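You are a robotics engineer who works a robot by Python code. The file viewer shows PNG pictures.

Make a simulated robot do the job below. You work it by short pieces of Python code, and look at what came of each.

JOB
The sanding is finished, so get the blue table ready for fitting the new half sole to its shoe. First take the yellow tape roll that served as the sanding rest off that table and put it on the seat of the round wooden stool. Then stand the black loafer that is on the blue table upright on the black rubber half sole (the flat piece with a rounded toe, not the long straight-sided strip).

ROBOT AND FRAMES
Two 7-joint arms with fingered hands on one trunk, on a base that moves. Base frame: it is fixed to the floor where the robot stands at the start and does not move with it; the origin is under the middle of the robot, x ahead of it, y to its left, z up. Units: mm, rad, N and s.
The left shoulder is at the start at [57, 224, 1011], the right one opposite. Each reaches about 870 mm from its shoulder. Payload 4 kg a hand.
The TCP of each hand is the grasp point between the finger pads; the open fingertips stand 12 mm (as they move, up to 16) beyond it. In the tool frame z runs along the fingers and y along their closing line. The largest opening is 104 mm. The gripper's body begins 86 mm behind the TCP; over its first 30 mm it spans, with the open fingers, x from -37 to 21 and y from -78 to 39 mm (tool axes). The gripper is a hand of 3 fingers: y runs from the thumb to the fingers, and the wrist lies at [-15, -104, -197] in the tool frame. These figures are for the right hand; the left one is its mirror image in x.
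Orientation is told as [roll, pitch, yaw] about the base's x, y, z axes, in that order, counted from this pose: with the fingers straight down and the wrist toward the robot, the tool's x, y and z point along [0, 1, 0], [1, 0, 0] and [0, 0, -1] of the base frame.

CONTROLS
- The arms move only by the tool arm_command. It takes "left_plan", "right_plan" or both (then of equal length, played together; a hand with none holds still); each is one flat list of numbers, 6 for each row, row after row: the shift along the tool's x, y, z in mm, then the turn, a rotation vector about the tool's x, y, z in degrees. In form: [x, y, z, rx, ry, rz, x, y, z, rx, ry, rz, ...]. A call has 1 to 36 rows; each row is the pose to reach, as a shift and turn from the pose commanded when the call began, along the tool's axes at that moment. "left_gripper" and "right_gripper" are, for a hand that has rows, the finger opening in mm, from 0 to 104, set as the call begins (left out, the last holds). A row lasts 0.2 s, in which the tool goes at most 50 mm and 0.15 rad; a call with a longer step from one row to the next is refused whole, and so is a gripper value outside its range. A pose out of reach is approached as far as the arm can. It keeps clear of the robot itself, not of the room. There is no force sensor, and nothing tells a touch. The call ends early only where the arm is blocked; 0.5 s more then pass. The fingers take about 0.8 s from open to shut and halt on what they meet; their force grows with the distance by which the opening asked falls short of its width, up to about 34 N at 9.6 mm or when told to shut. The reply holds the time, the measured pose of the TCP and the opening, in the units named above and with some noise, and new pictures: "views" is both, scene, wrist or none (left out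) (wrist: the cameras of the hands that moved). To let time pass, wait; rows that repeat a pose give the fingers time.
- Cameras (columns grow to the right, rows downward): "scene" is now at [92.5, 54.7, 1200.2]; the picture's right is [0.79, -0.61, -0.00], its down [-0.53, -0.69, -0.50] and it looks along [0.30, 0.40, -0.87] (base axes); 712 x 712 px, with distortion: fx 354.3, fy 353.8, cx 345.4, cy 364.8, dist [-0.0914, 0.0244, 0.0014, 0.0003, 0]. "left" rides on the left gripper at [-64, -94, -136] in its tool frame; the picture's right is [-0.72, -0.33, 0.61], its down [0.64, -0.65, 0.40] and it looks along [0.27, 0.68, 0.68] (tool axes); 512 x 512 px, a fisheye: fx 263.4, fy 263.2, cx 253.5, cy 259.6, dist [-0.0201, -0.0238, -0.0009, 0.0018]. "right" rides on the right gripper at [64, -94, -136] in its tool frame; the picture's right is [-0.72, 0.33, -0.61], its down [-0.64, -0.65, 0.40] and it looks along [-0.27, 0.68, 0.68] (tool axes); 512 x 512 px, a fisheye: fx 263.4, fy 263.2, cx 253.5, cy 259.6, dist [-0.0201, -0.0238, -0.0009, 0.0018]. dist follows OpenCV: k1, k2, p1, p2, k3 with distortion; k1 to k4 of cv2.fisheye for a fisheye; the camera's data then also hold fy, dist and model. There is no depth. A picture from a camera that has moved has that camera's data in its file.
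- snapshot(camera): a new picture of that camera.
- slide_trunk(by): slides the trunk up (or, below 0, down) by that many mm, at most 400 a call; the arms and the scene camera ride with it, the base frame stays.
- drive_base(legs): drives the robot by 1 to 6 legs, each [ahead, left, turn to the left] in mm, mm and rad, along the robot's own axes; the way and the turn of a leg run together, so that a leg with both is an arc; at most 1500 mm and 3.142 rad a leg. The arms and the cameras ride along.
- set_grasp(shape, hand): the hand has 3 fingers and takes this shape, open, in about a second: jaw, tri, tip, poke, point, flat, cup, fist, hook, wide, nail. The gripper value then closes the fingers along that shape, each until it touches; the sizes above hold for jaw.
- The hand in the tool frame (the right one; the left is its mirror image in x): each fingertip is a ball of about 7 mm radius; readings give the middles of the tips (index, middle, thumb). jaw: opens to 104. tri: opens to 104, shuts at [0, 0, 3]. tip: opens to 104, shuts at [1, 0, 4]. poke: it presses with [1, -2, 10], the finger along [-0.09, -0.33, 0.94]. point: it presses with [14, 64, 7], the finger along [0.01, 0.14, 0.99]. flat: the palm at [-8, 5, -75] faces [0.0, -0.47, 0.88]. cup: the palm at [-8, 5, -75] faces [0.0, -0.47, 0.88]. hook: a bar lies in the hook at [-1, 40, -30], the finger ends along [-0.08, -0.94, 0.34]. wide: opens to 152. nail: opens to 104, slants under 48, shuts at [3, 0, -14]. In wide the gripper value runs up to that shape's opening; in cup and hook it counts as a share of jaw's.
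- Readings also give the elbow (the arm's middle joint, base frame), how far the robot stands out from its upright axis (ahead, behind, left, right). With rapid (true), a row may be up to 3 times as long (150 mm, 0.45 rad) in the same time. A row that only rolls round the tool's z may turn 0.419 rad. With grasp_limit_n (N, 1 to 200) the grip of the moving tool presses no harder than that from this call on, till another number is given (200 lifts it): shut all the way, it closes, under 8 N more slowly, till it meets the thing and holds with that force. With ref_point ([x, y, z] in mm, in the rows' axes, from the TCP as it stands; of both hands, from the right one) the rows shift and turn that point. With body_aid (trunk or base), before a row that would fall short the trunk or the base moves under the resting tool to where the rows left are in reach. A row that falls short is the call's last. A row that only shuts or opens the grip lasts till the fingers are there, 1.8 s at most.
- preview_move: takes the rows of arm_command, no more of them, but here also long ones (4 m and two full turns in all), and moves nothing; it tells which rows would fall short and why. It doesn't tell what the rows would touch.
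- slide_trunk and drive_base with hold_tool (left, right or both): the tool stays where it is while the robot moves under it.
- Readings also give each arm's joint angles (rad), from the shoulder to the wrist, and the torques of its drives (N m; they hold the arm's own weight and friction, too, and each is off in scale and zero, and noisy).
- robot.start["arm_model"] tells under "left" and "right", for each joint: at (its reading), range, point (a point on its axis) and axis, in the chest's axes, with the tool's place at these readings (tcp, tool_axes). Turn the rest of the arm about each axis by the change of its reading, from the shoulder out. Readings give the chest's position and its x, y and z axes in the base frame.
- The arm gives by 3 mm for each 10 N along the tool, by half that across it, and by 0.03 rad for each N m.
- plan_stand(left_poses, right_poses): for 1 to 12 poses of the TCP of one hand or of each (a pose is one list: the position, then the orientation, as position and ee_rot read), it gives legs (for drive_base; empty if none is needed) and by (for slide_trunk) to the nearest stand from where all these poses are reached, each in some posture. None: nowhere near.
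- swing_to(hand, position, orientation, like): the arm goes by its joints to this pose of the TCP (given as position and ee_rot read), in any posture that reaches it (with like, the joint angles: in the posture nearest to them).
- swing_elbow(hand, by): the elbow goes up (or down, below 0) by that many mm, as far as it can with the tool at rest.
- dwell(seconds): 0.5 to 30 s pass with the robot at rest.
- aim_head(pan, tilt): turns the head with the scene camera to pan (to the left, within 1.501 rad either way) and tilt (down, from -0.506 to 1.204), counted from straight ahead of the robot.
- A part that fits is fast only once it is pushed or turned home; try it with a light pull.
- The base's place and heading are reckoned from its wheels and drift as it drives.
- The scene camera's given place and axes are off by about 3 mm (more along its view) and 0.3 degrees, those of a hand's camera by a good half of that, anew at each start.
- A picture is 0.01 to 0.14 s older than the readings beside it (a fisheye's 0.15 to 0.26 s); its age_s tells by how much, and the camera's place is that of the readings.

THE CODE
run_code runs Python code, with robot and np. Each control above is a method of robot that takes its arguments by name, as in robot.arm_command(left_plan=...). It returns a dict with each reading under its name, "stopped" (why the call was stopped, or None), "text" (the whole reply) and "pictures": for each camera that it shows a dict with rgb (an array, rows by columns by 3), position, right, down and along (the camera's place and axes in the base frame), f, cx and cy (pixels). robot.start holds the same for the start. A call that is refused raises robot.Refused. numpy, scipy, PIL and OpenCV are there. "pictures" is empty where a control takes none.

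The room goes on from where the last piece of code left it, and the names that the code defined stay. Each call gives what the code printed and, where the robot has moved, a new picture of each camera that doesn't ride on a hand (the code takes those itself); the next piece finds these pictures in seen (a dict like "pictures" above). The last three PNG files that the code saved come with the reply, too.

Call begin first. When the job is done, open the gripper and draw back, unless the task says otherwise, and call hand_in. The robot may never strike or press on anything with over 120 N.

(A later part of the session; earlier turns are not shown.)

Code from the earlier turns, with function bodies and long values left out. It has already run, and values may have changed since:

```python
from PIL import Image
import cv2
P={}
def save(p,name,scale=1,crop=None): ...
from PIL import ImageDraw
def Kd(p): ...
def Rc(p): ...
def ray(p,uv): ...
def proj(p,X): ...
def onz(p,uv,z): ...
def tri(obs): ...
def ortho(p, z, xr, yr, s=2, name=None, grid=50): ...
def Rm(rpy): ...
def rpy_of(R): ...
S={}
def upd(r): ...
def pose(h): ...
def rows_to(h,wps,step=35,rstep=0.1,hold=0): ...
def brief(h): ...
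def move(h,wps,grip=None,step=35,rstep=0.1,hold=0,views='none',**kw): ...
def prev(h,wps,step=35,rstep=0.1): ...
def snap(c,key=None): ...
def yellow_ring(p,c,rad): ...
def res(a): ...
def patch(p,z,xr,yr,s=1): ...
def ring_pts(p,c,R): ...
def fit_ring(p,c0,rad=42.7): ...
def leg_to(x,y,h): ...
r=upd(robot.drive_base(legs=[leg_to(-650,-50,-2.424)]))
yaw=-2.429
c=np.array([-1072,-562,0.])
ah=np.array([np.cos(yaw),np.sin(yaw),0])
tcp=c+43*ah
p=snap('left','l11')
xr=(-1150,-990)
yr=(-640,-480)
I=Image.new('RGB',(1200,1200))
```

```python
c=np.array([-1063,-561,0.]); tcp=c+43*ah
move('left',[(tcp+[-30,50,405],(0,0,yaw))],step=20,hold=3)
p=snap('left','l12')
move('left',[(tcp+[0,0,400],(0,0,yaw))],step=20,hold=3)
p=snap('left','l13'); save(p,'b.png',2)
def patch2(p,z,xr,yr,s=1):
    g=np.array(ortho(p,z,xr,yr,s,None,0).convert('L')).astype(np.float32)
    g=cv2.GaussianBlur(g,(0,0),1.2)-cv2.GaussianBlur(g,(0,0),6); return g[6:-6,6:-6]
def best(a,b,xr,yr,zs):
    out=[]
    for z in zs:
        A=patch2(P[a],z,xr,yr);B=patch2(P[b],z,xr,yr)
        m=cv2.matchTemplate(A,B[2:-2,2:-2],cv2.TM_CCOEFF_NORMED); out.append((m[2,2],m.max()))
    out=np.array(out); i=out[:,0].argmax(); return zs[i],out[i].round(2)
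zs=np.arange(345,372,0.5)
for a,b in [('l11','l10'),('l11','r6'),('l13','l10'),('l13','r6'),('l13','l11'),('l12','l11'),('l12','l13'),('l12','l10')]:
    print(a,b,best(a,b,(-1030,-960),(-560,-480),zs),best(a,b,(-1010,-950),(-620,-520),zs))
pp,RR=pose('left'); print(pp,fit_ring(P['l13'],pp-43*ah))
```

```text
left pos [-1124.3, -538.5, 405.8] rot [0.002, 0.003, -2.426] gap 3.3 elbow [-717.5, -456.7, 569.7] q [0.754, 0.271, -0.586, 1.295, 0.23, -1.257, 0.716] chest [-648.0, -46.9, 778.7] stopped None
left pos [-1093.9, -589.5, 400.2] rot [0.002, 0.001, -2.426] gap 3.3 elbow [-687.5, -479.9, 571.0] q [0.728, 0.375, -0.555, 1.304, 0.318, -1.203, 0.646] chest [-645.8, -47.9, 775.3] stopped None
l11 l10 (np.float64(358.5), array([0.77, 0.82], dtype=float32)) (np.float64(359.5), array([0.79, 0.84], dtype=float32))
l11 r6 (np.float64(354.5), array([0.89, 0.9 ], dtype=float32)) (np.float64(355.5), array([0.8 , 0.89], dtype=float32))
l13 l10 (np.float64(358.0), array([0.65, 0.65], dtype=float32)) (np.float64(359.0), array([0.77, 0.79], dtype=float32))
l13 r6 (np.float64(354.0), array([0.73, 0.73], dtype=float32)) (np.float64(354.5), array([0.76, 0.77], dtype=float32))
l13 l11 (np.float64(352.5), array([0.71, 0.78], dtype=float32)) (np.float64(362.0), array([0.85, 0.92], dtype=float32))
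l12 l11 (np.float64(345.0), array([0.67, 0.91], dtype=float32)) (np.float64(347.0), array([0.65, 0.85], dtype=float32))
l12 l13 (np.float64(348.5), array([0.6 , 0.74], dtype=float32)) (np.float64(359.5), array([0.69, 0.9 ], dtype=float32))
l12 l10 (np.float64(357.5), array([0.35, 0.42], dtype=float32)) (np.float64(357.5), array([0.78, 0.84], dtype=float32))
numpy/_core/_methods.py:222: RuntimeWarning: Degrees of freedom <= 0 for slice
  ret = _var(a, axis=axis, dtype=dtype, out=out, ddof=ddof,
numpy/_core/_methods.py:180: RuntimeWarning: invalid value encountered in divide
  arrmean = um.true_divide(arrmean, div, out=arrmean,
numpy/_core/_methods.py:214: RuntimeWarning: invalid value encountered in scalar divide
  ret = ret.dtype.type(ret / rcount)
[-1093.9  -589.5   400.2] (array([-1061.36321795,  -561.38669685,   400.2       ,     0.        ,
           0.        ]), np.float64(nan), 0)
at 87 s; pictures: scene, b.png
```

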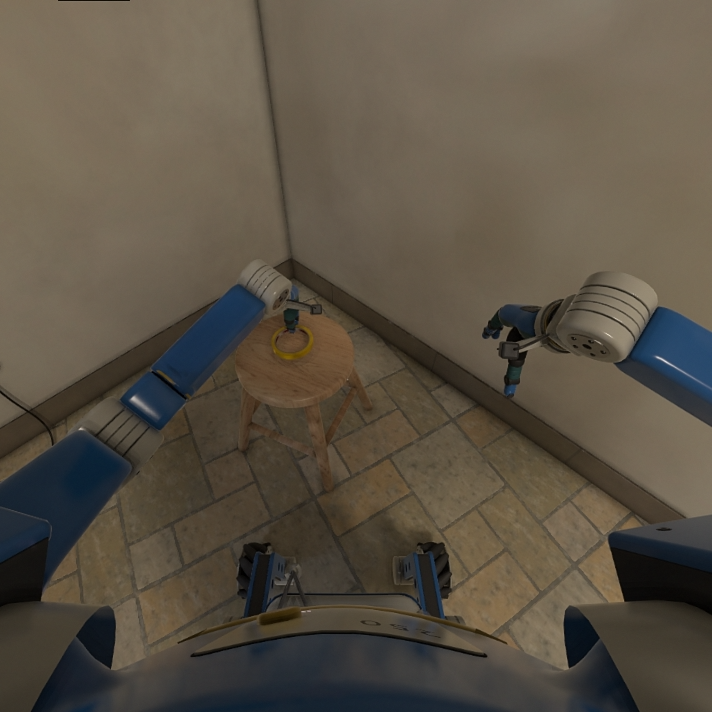

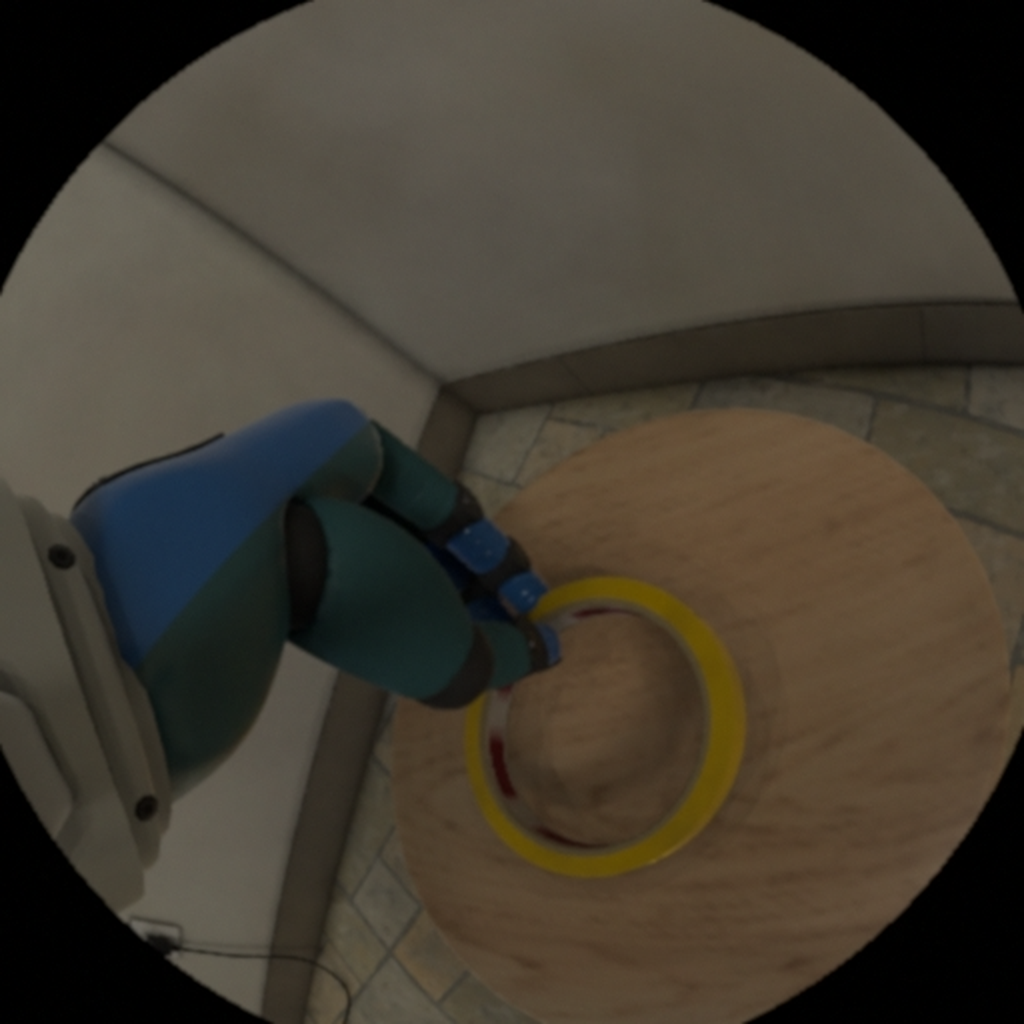

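```python
def ringstat(p):
    hsv=cv2.cvtColor(p['rgb'],cv2.COLOR_RGB2HSV)
    m=((hsv[...,0]>20)&(hsv[...,0]<34)&(hsv[...,1]>170)&(hsv[...,2]>50)); m[:280]=0; m[:,:220]=0
    uv=np.argwhere(m)[:,::-1]
    return len(uv),uv.mean(0).round(1),np.percentile(uv,[1,99],axis=0).ravel()
print(ringstat(P['l13']))
for z in [380,375,372,370]:
    move('left',[(tcp+[0,0,z],(0,0,yaw))],step=6,hold=2)
    p=snap('left','l14'); print(ringstat(p),S['left_joint torques'])
save(p,'a.png',3,(180,230,440,490))
p=snap('right','r7'); save(p,'b.png',4,(0,60,180,240))
```

```text
(4141, array([317.6, 368.1]), array([234. , 290. , 369.6, 436. ]))
left pos [-1096.0, -588.7, 379.2] rot [0.001, -0.003, -2.437] gap 3.0 elbow [-687.9, -469.2, 568.2] q [0.712, 0.36, -0.569, 1.26, 0.298, -1.143, 0.642] chest [-645.8, -47.9, 775.3] stopped None
(4160, array([317.6, 368.2]), array([234., 290., 370., 436.])) [18.19, 5.14, 5.06, 8.26, -0.25, 0.44, 0.06]
left pos [-1097.3, -588.7, 375.5] rot [-0.004, -0.003, -2.426] gap 1.8 elbow [-687.8, -472.0, 564.9] q [0.709, 0.353, -0.567, 1.248, 0.293, -1.133, 0.651] chest [-645.8, -47.9, 775.3] stopped None
(4086, array([315. , 370.4]), array([232., 292., 368., 438.])) [17.88, 3.69, 4.83, 8.22, -0.26, 0.49, 0.08]
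left pos [-1094.1, -588.6, 372.7] rot [0.004, 0.005, -2.428] gap 1.8 elbow [-687.8, -472.0, 564.9] q [0.71, 0.353, -0.571, 1.243, 0.293, -1.14, 0.648] chest [-645.8, -47.9, 775.3] stopped None
(4093, array([314.7, 370.5]), array([232., 292., 367., 438.])) [18.2, 5.04, 4.76, 8.12, -0.25, 0.44, 0.05]
left pos [-1096.1, -590.6, 370.1] rot [-0.002, -0.003, -2.428] gap 1.8 elbow [-689.1, -467.1, 564.5] q [0.709, 0.351, -0.567, 1.232, 0.293, -1.119, 0.646] chest [-645.5, -47.6, 775.4] stopped None
(4168, array([314. , 371.8]), array([231., 293., 367., 439.])) [17.11, 3.55, 4.09, 6.52, -0.1, 0.39, 0.04]
at 91 s; pictures: scene, a.png, b.png
```

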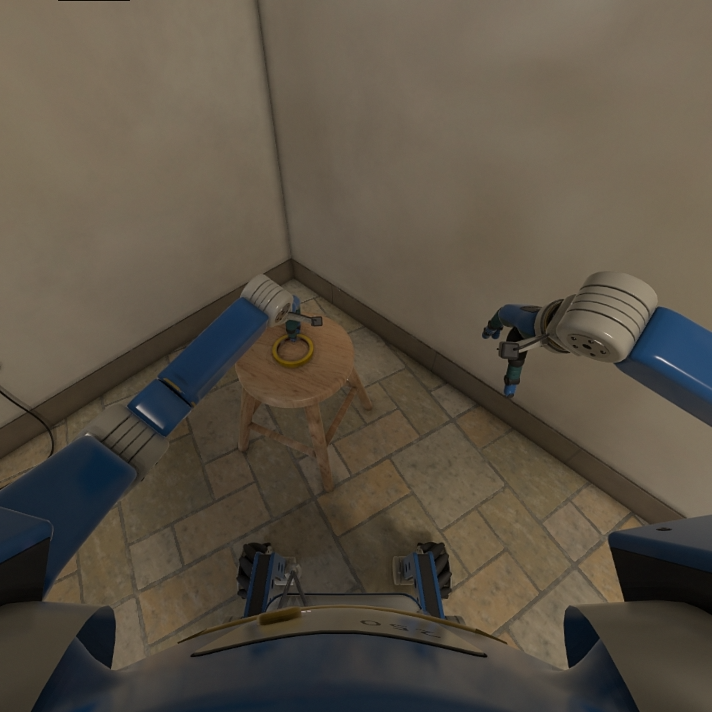

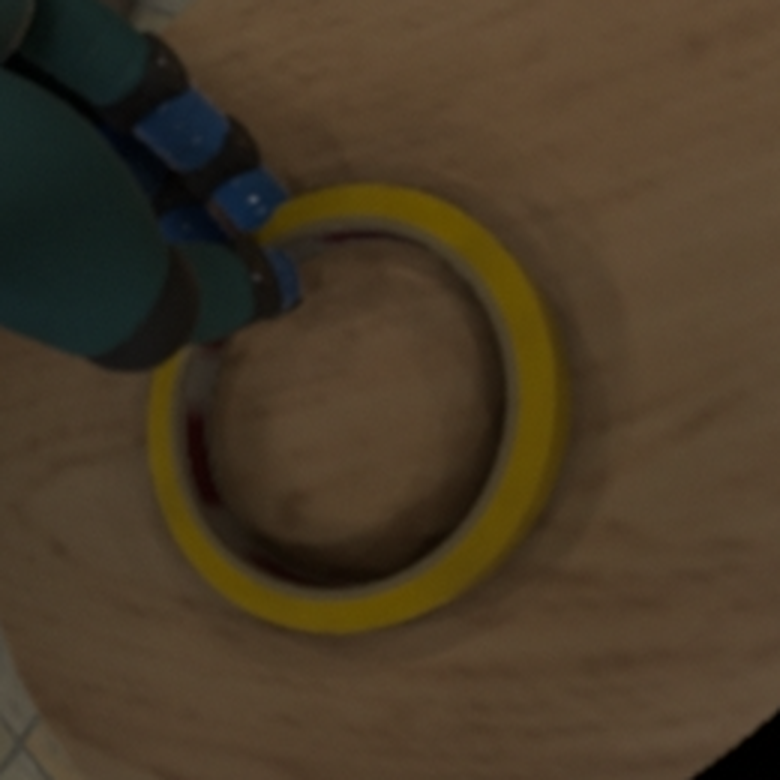

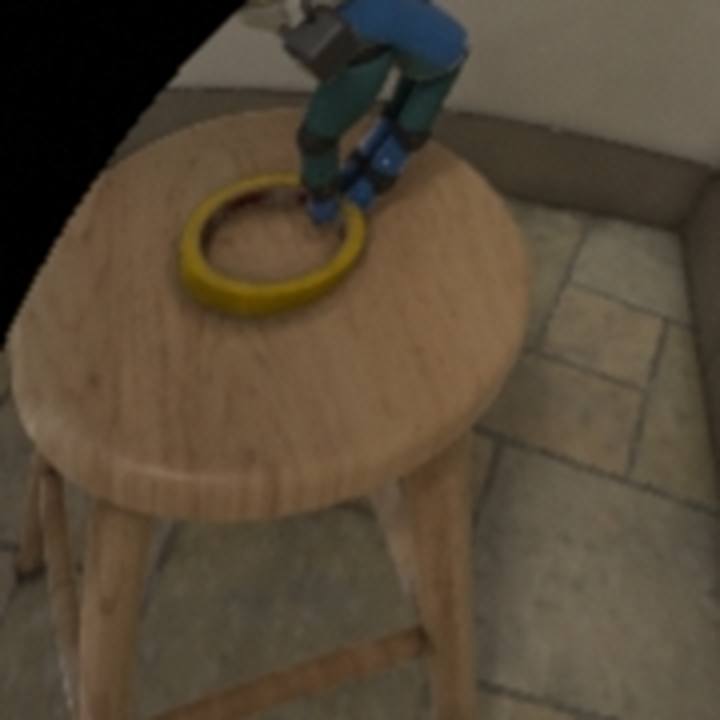

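```python
upd(robot.arm_command(left_plan=[0,0,-1,0,0,0]*4,left_gripper=36)); brief('left')
p=snap('left','l15'); save(p,'a.png',3,(180,230,440,490))
pp,RR=pose('left')
move('left',[(pp+[0,0,30],None)],step=8)
move('left',[(pp+[0,0,120]-60*ah,None)],step=25,hold=2)
p=snap('left','l16'); save(p,'b.png',2)
p=snap('right','r8'); save(p,'c.png',4,(0,60,180,240))
```

```text
left pos [-1096.1, -590.7, 370.4] rot [-0.002, -0.003, -2.428] gap 37.1 elbow [-689.1, -467.1, 564.5] q [0.709, 0.353, -0.567, 1.234, 0.295, -1.121, 0.646] chest [-645.7, -47.7, 775.3] stopped None
left pos [-1096.1, -590.4, 401.9] rot [-0.002, -0.001, -2.428] gap 36.0 elbow [-689.8, -477.9, 568.9] q [0.728, 0.37, -0.548, 1.297, 0.314, -1.196, 0.641] chest [-645.8, -47.9, 775.3] stopped None
left pos [-1049.9, -550.9, 488.8] rot [-0.002, -0.001, -2.428] gap 36.3 elbow [-657.7, -497.9, 571.5] q [0.681, 0.471, -0.501, 1.71, 0.363, -1.517, 0.705] chest [-645.7, -47.9, 775.1] stopped None
at 95 s; pictures: scene, a.png, b.png, c.png
```

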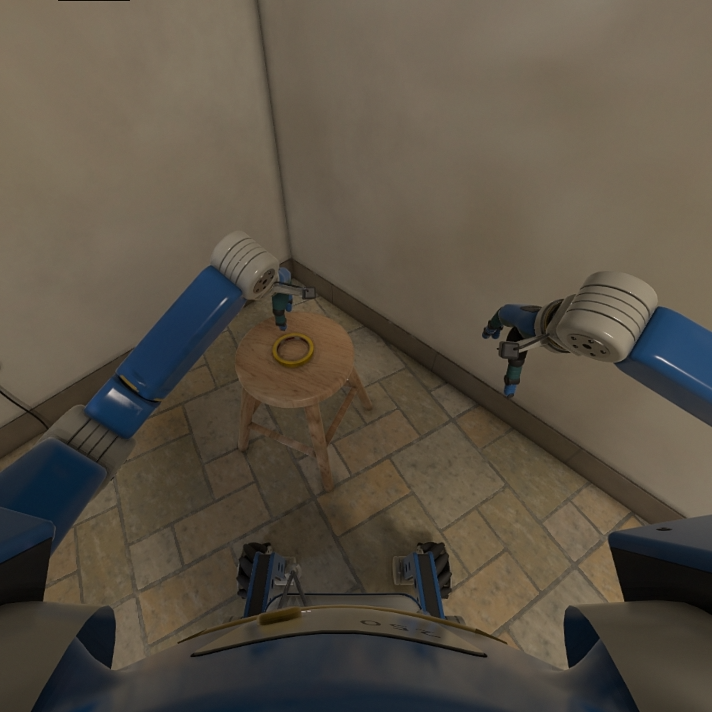

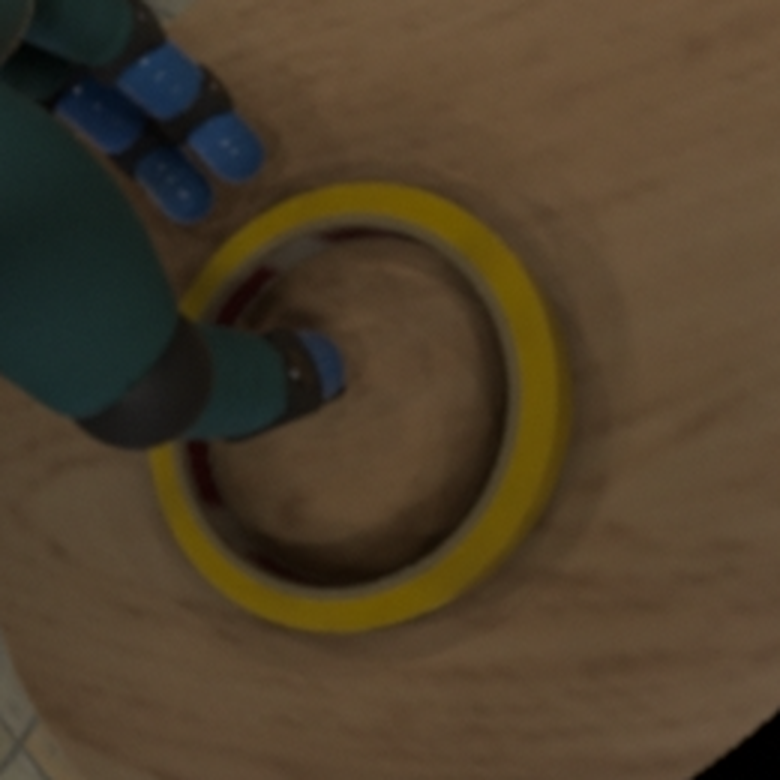

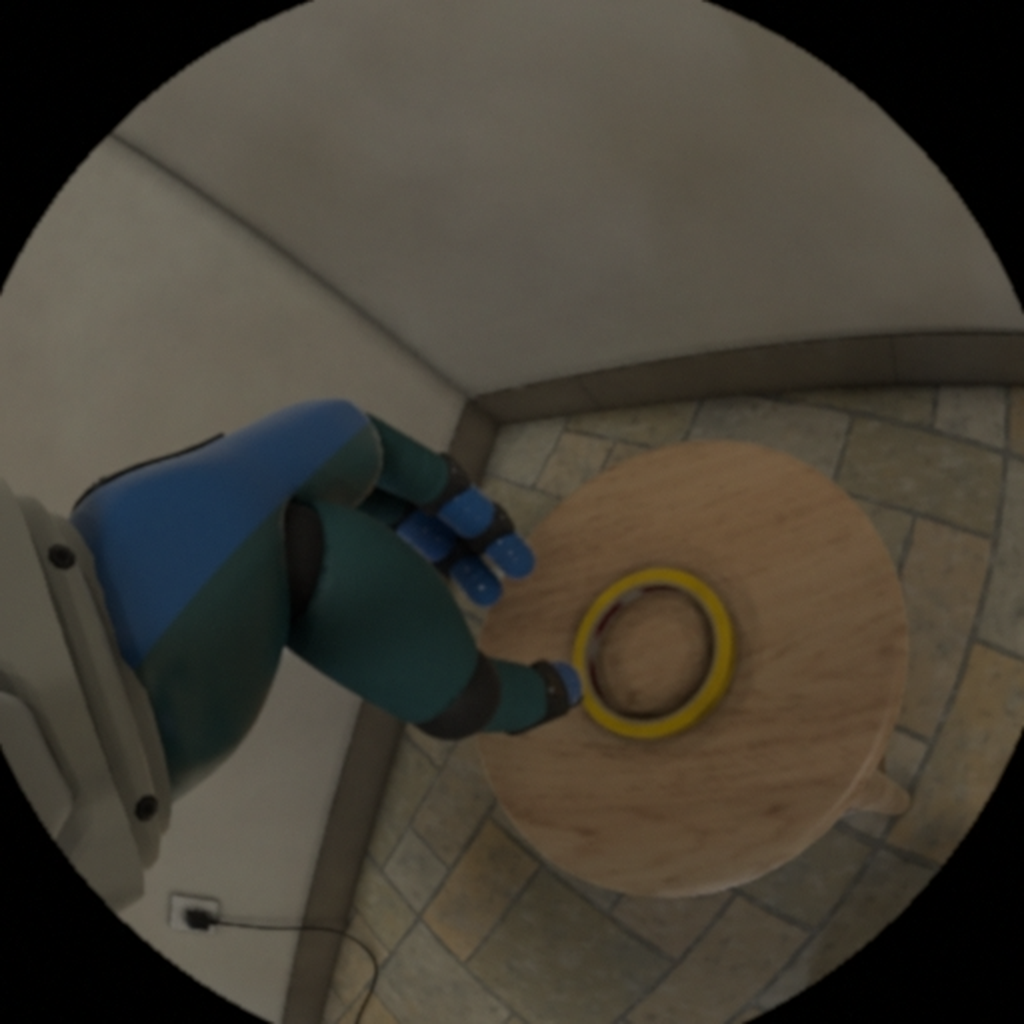

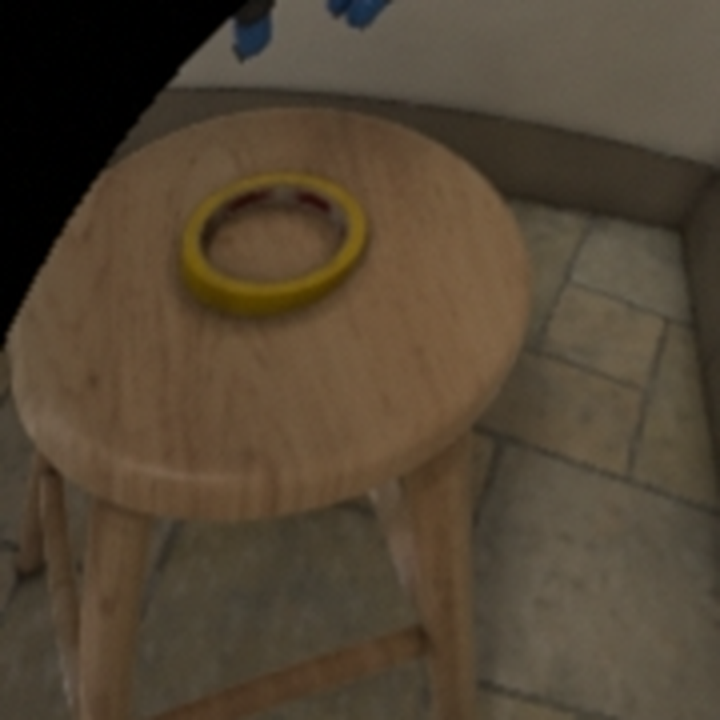

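```python
upd(robot.slide_trunk(by=400))
x0,y0,h0=S['robot x, y, heading']; lf=np.array([-np.sin(yaw),np.cos(yaw),0])
move('left',[(np.array([x0,y0,900])+450*ah+270*lf,None)],step=35,hold=1)
r=upd(robot.drive_base(legs=[leg_to(-465,313,h0)])); print(S['robot x, y, heading'],S['stopped'])
save(r['pictures']['scene'],'a.png')
r=upd(robot.drive_base(legs=[[0,0,-S['robot x, y, heading'][2]]])); print(S['robot x, y, heading'],S['stopped']); brief('left'); brief('right')
P['s13']=r['pictures']['scene']
ortho(P['s13'],499,(300,780),(-100,600),1.6,'b.png')
```

```text
left pos [-806.8, -542.4, 902.2] rot [-0.004, -0.001, -2.428] gap 36.3 elbow [-422.3, -472.9, 967.0] q [0.038, 0.864, -0.082, 2.409, 0.607, -1.548, 0.658] chest [-646.2, -48.3, 1173.6] stopped None
[-463.2, 313.3, -2.422] None
[-460.6, 312.5, 0.002] None
left pos [-16.7, 582.2, 902.5] rot [-0.006, -0.001, 0.001] gap 36.3 elbow [-355.0, 777.9, 969.2] q [0.04, 0.866, -0.082, 2.407, 0.609, -1.55, 0.658] chest [-461.1, 313.5, 1174.4] stopped None
right pos [18.0, 61.5, 941.0] rot [-0.002, 0.005, -0.003] gap 103.7 elbow [-283.4, -200.0, 1079.7] q [0.384, 1.218, -0.391, 2.347, 0.81, -1.419, 0.981] chest [-461.1, 313.5, 1174.4] stopped None
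at 112 s; pictures: scene, a.png, b.png
```

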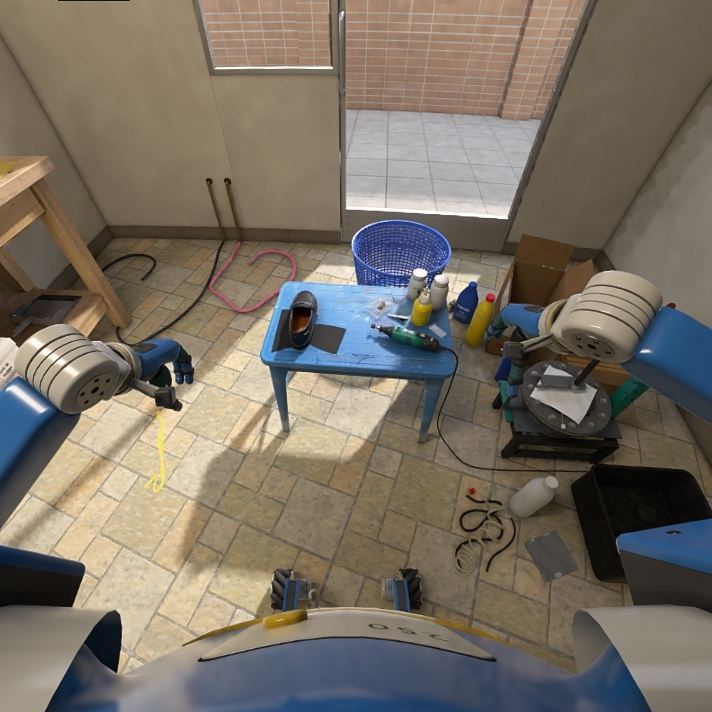

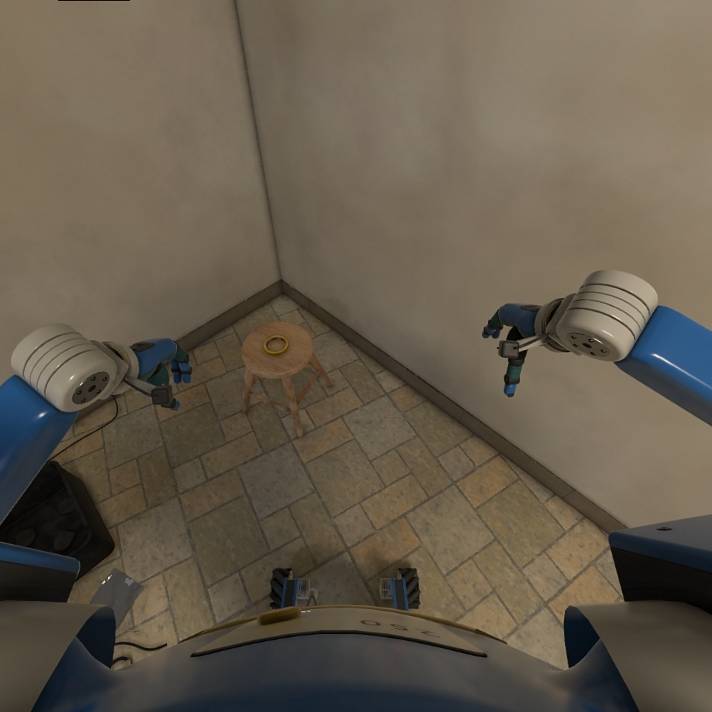

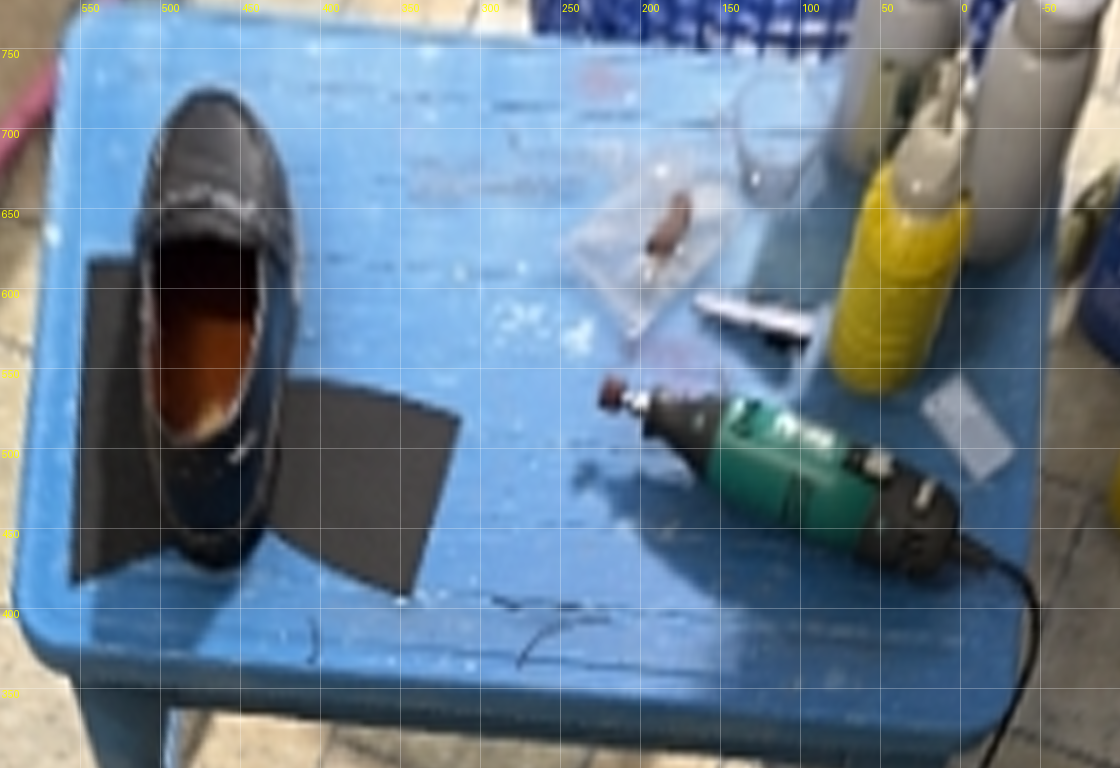

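```python
r=upd(robot.drive_base(legs=[leg_to(-40,300,0)])); print(S['robot x, y, heading'],S['stopped'])
upd(robot.slide_trunk(by=-170)); brief('left'); brief('right')
r=upd(robot.aim_head(pan=0.2,tilt=0.95)); P['s14']=r['pictures']['scene']
ortho(P['s14'],499,(300,780),(150,650),2,'a.png')
p=snap('left','l17'); save(p,'b.png',2)
p=snap('right','r9'); save(p,'c.png',2)
```

```text
[-46.2, 298.8, -0.001] None
left pos [406.7, 565.6, 735.4] rot [-0.003, -0.002, -0.002] gap 36.3 elbow [71.8, 765.4, 796.3] q [0.04, 0.864, -0.086, 2.407, 0.606, -1.55, 0.658] chest [-41.9, 298.8, 1004.5] stopped None
right pos [438.3, 46.8, 770.2] rot [0.0, 0.003, -0.004] gap 103.7 elbow [136.7, -215.7, 912.2] q [0.38, 1.218, -0.391, 2.347, 0.806, -1.415, 0.979] chest [-41.9, 298.8, 1004.5] stopped None
at 118 s; pictures: scene, a.png, b.png, c.png
```

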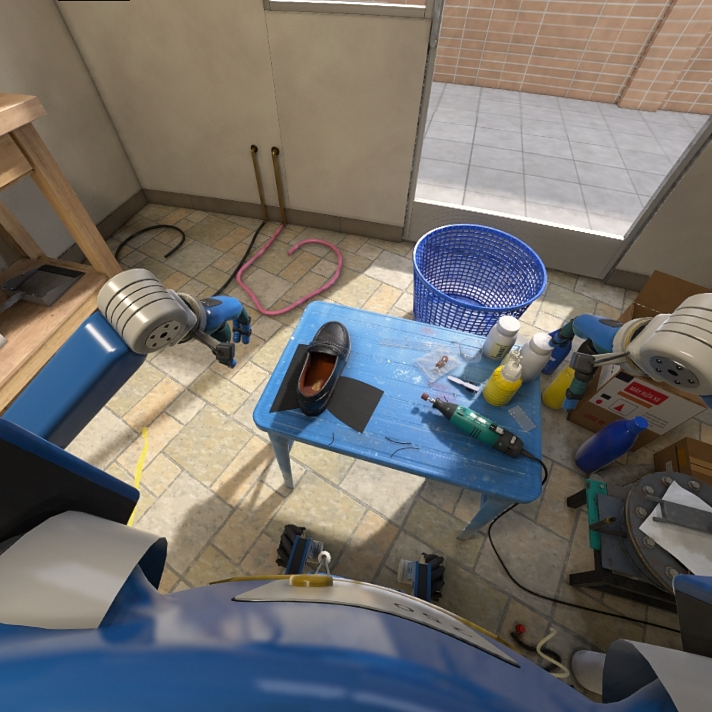

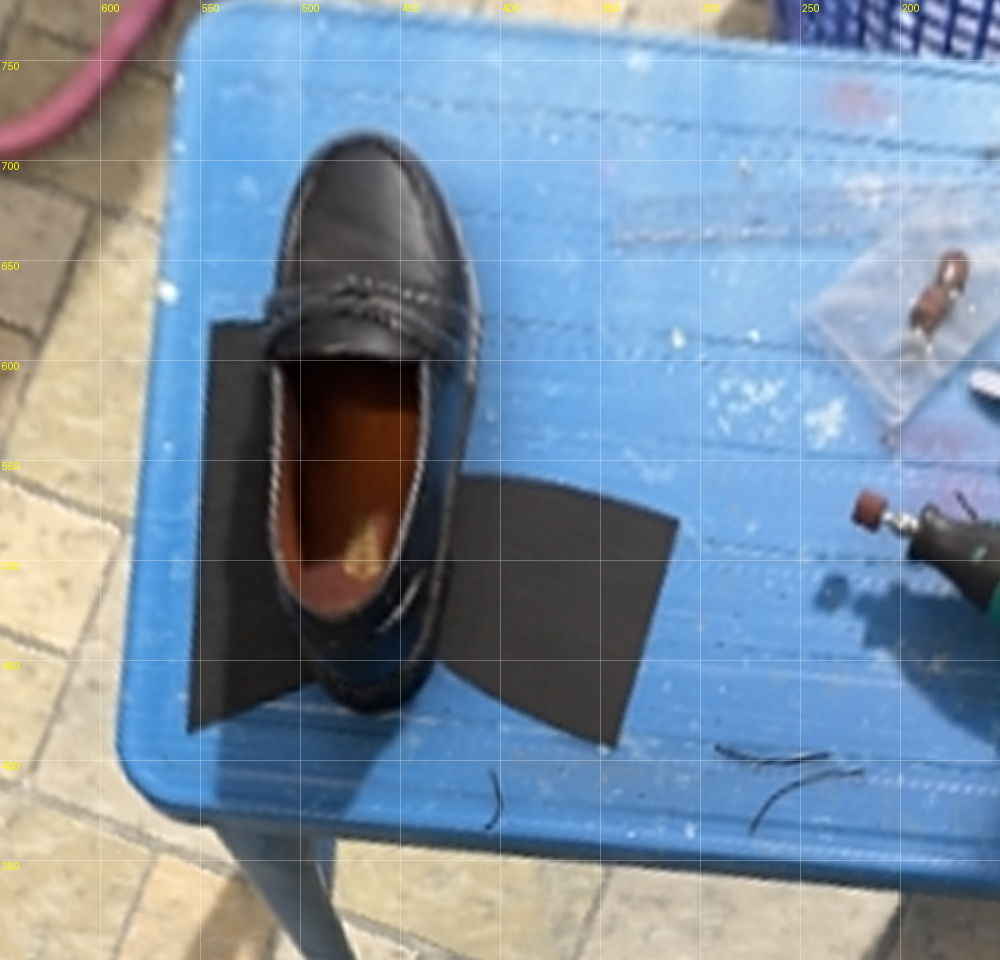

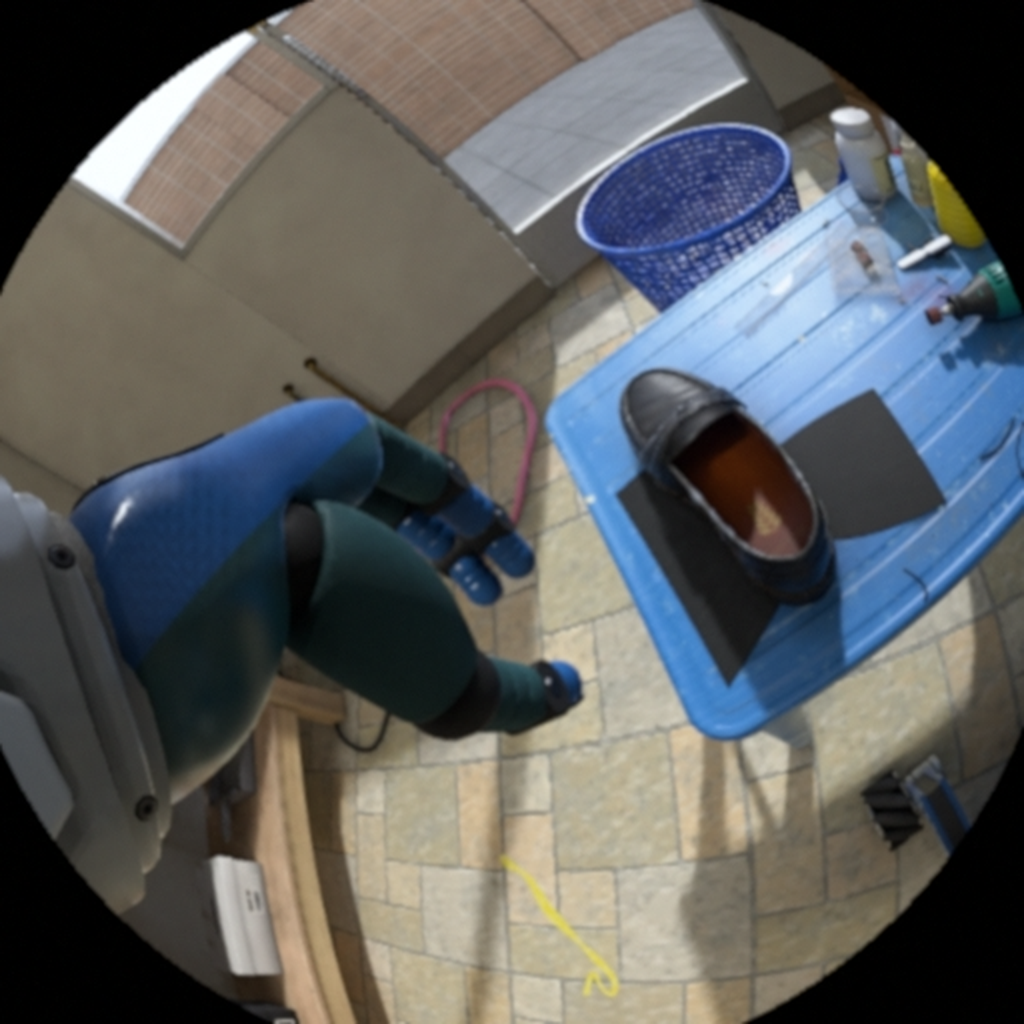

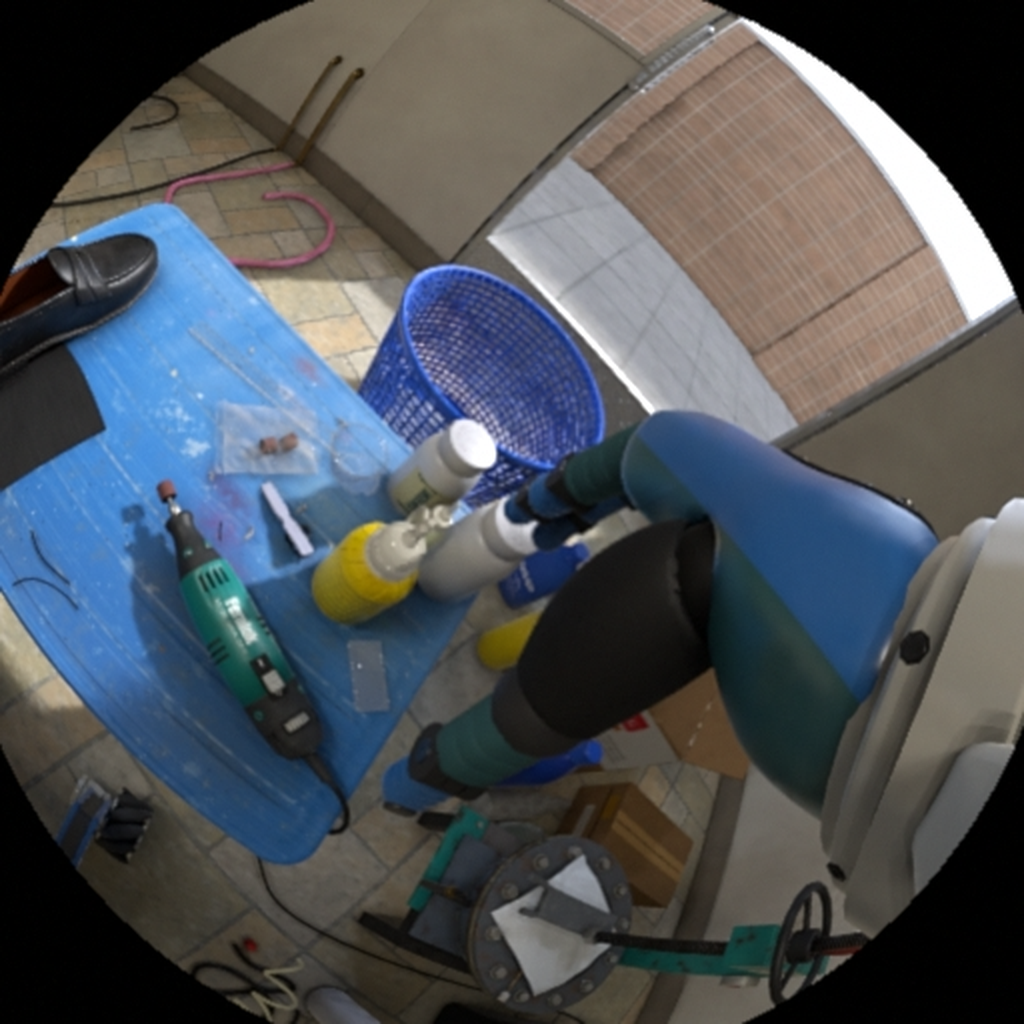

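```python
wr=[((470,120,700),(0,0,0.6)),((500,170,660),(0,0,1.0))]
prev('right',wr)
wl=[((520,530,720),(0,0,-0.8)),((555,480,690),(0,0,-1.57))]
prev('left',wl)
print(robot.preview_move(left_plan=rows_to('left',wl+[((555,465,520),None),((555,465,580),None),((480,400,580),(0,0,-0.25)),((480,400,520),None)],50,0.15))['text'])
```

```text
every row is in reach
right fingertips at the last pose, as now bent (base frame): [[526.0, 222.0, 657.0], [541.0, 214.0, 656.0], [468.0, 121.0, 658.0]]
every row is in reach
left fingertips at the last pose, as now bent (base frame): [[549.0, 454.0, 685.0], [566.0, 454.0, 685.0], [555.0, 505.0, 686.0]]
every row is in reach
left fingertips at the last pose, as now bent (base frame): [[503.0, 387.0, 515.0], [507.0, 404.0, 515.0], [455.0, 406.0, 515.0]]
at 118 s; pictures: scene
```

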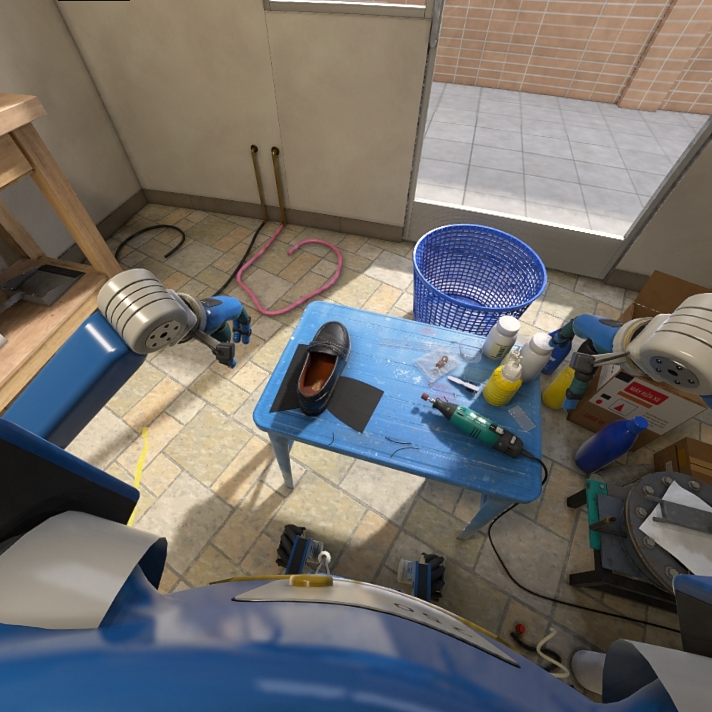

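```python
move('right',[((460,120,730),(0,0,0.6)),((470,180,670),(0,0,1.0))],hold=2)
p=snap('right','r10'); save(p,'a.png',2)
move('left',wl,hold=2,grip=104,grasp_limit_n=200)
p=snap('left','l18'); save(p,'b.png',2)
```

```text
right pos [470.9, 179.9, 670.6] rot [-0.004, 0.002, 1.001] gap 103.7 elbow [205.2, -151.5, 855.4] q [0.592, 0.927, -0.756, 1.943, 1.136, -1.011, -0.106] chest [-41.5, 299.2, 1004.4] stopped None
left pos [555.5, 479.5, 689.2] rot [0.004, -0.002, -1.567] gap 99.5 elbow [265.8, 685.2, 845.2] q [0.73, 0.682, -0.452, 1.321, 1.482, -1.491, -1.141] chest [-40.7, 298.2, 1005.4] stopped None
at 125 s; pictures: scene, a.png, b.png
```

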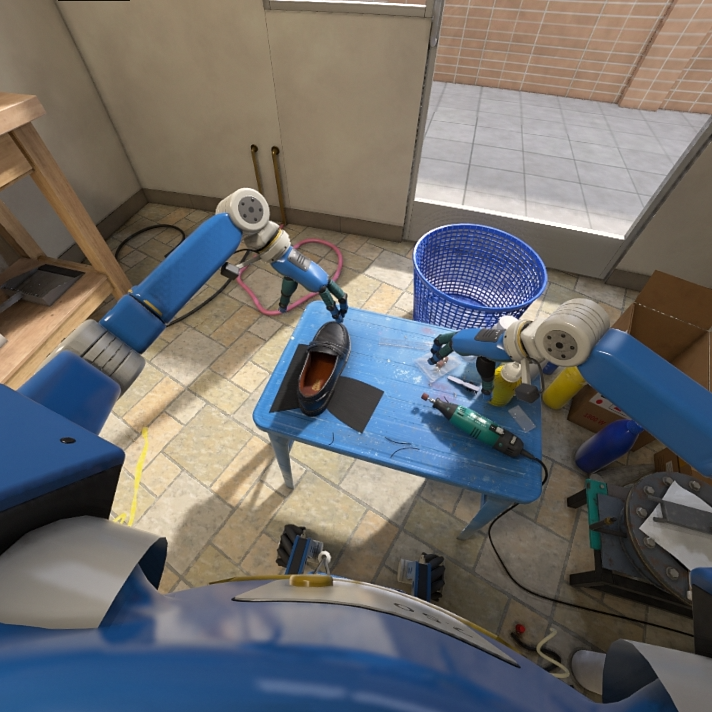

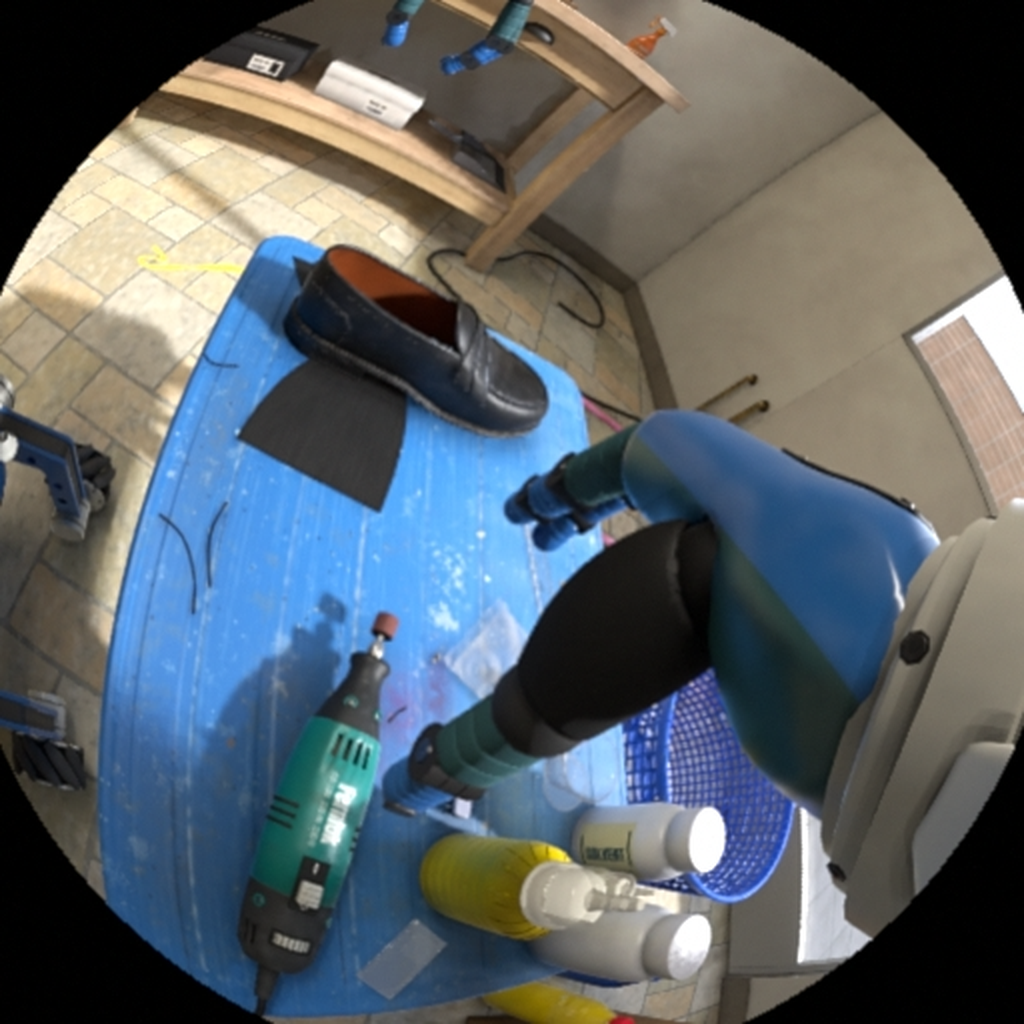

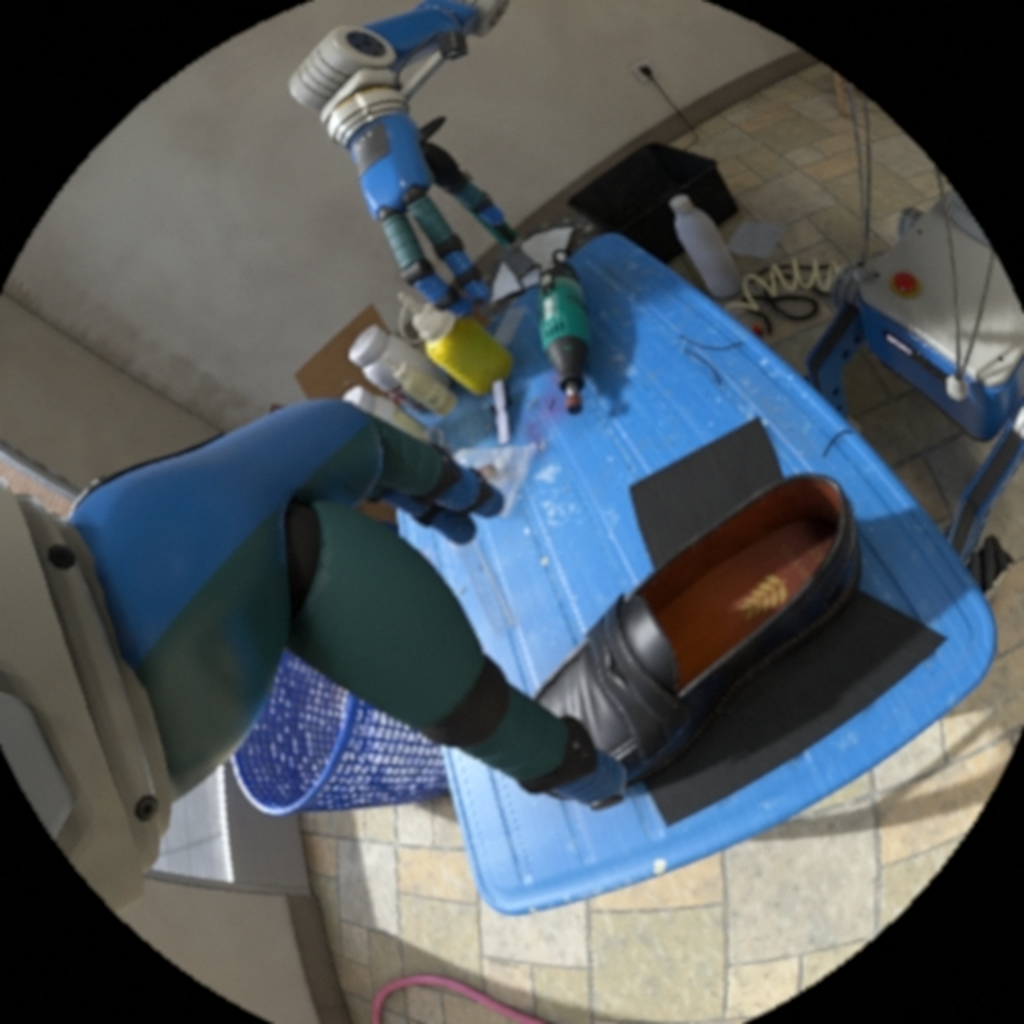

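```python
P['s15']=seen['scene']
def planeview(p,o,u,v,ur,vr,s=3,grid=20):
    us=np.arange(ur[0],ur[1],1/s); vs=np.arange(vr[1],vr[0],-1/s)
    V,U=np.meshgrid(vs,us,indexing='ij')
    X=np.array(o,float)+U.ravel()[:,None]*np.array(u,float)+V.ravel()[:,None]*np.array(v,float)
    uv=proj(p,X).reshape(*U.shape,2).astype(np.float32)
    im=cv2.remap(p['rgb'],uv[...,0],uv[...,1],cv2.INTER_CUBIC)
    im=(255*(im/255.)**0.6).astype(np.uint8)
    I=Image.fromarray(im);D=ImageDraw.Draw(I,'RGBA')
    if grid:
        for a in range(int(np.ceil(ur[0]/grid))*grid,int(ur[1]),grid):
            D.line([((a-ur[0])*s,0),((a-ur[0])*s,I.height)],fill=(255,255,255,60));D.text(((a-ur[0])*s+2,2),str(a),fill=(255,255,0,255))
        for a in range(int(np.ceil(vr[0]/grid))*grid,int(vr[1]),grid):
            D.line([(0,(vr[1]-a)*s),(I.width,(vr[1]-a)*s)],fill=(255,255,255,60));D.text((2,(vr[1]-a)*s),str(a),fill=(255,255,0,255))
    return I
def stack(ims,name,vertical=True):
    if vertical:
        I=Image.new('RGB',(max(i.width for i in ims),sum(i.height for i in ims)));y=0
        for i in ims: I.paste(i,(0,y)); y+=i.height
    else:
        I=Image.new('RGB',(sum(i.width for i in ims),max(i.height for i in ims)));x=0
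        for i in ims: I.paste(i,(x,0)); x+=i.width
    I.save(name)
stack([planeview(P[k_],(0,0,570),(1,0,0),(0,1,0),(400,720),(400,540),3) for k_ in ['l18','l17','s15']],'a.png')
stack([planeview(P[k_],(0,0,505),(1,0,0),(0,1,0),(400,720),(400,540),3) for k_ in ['l18','r10','s15']],'b.png')
```

```text
at 125 s; pictures: a.png, b.png
```

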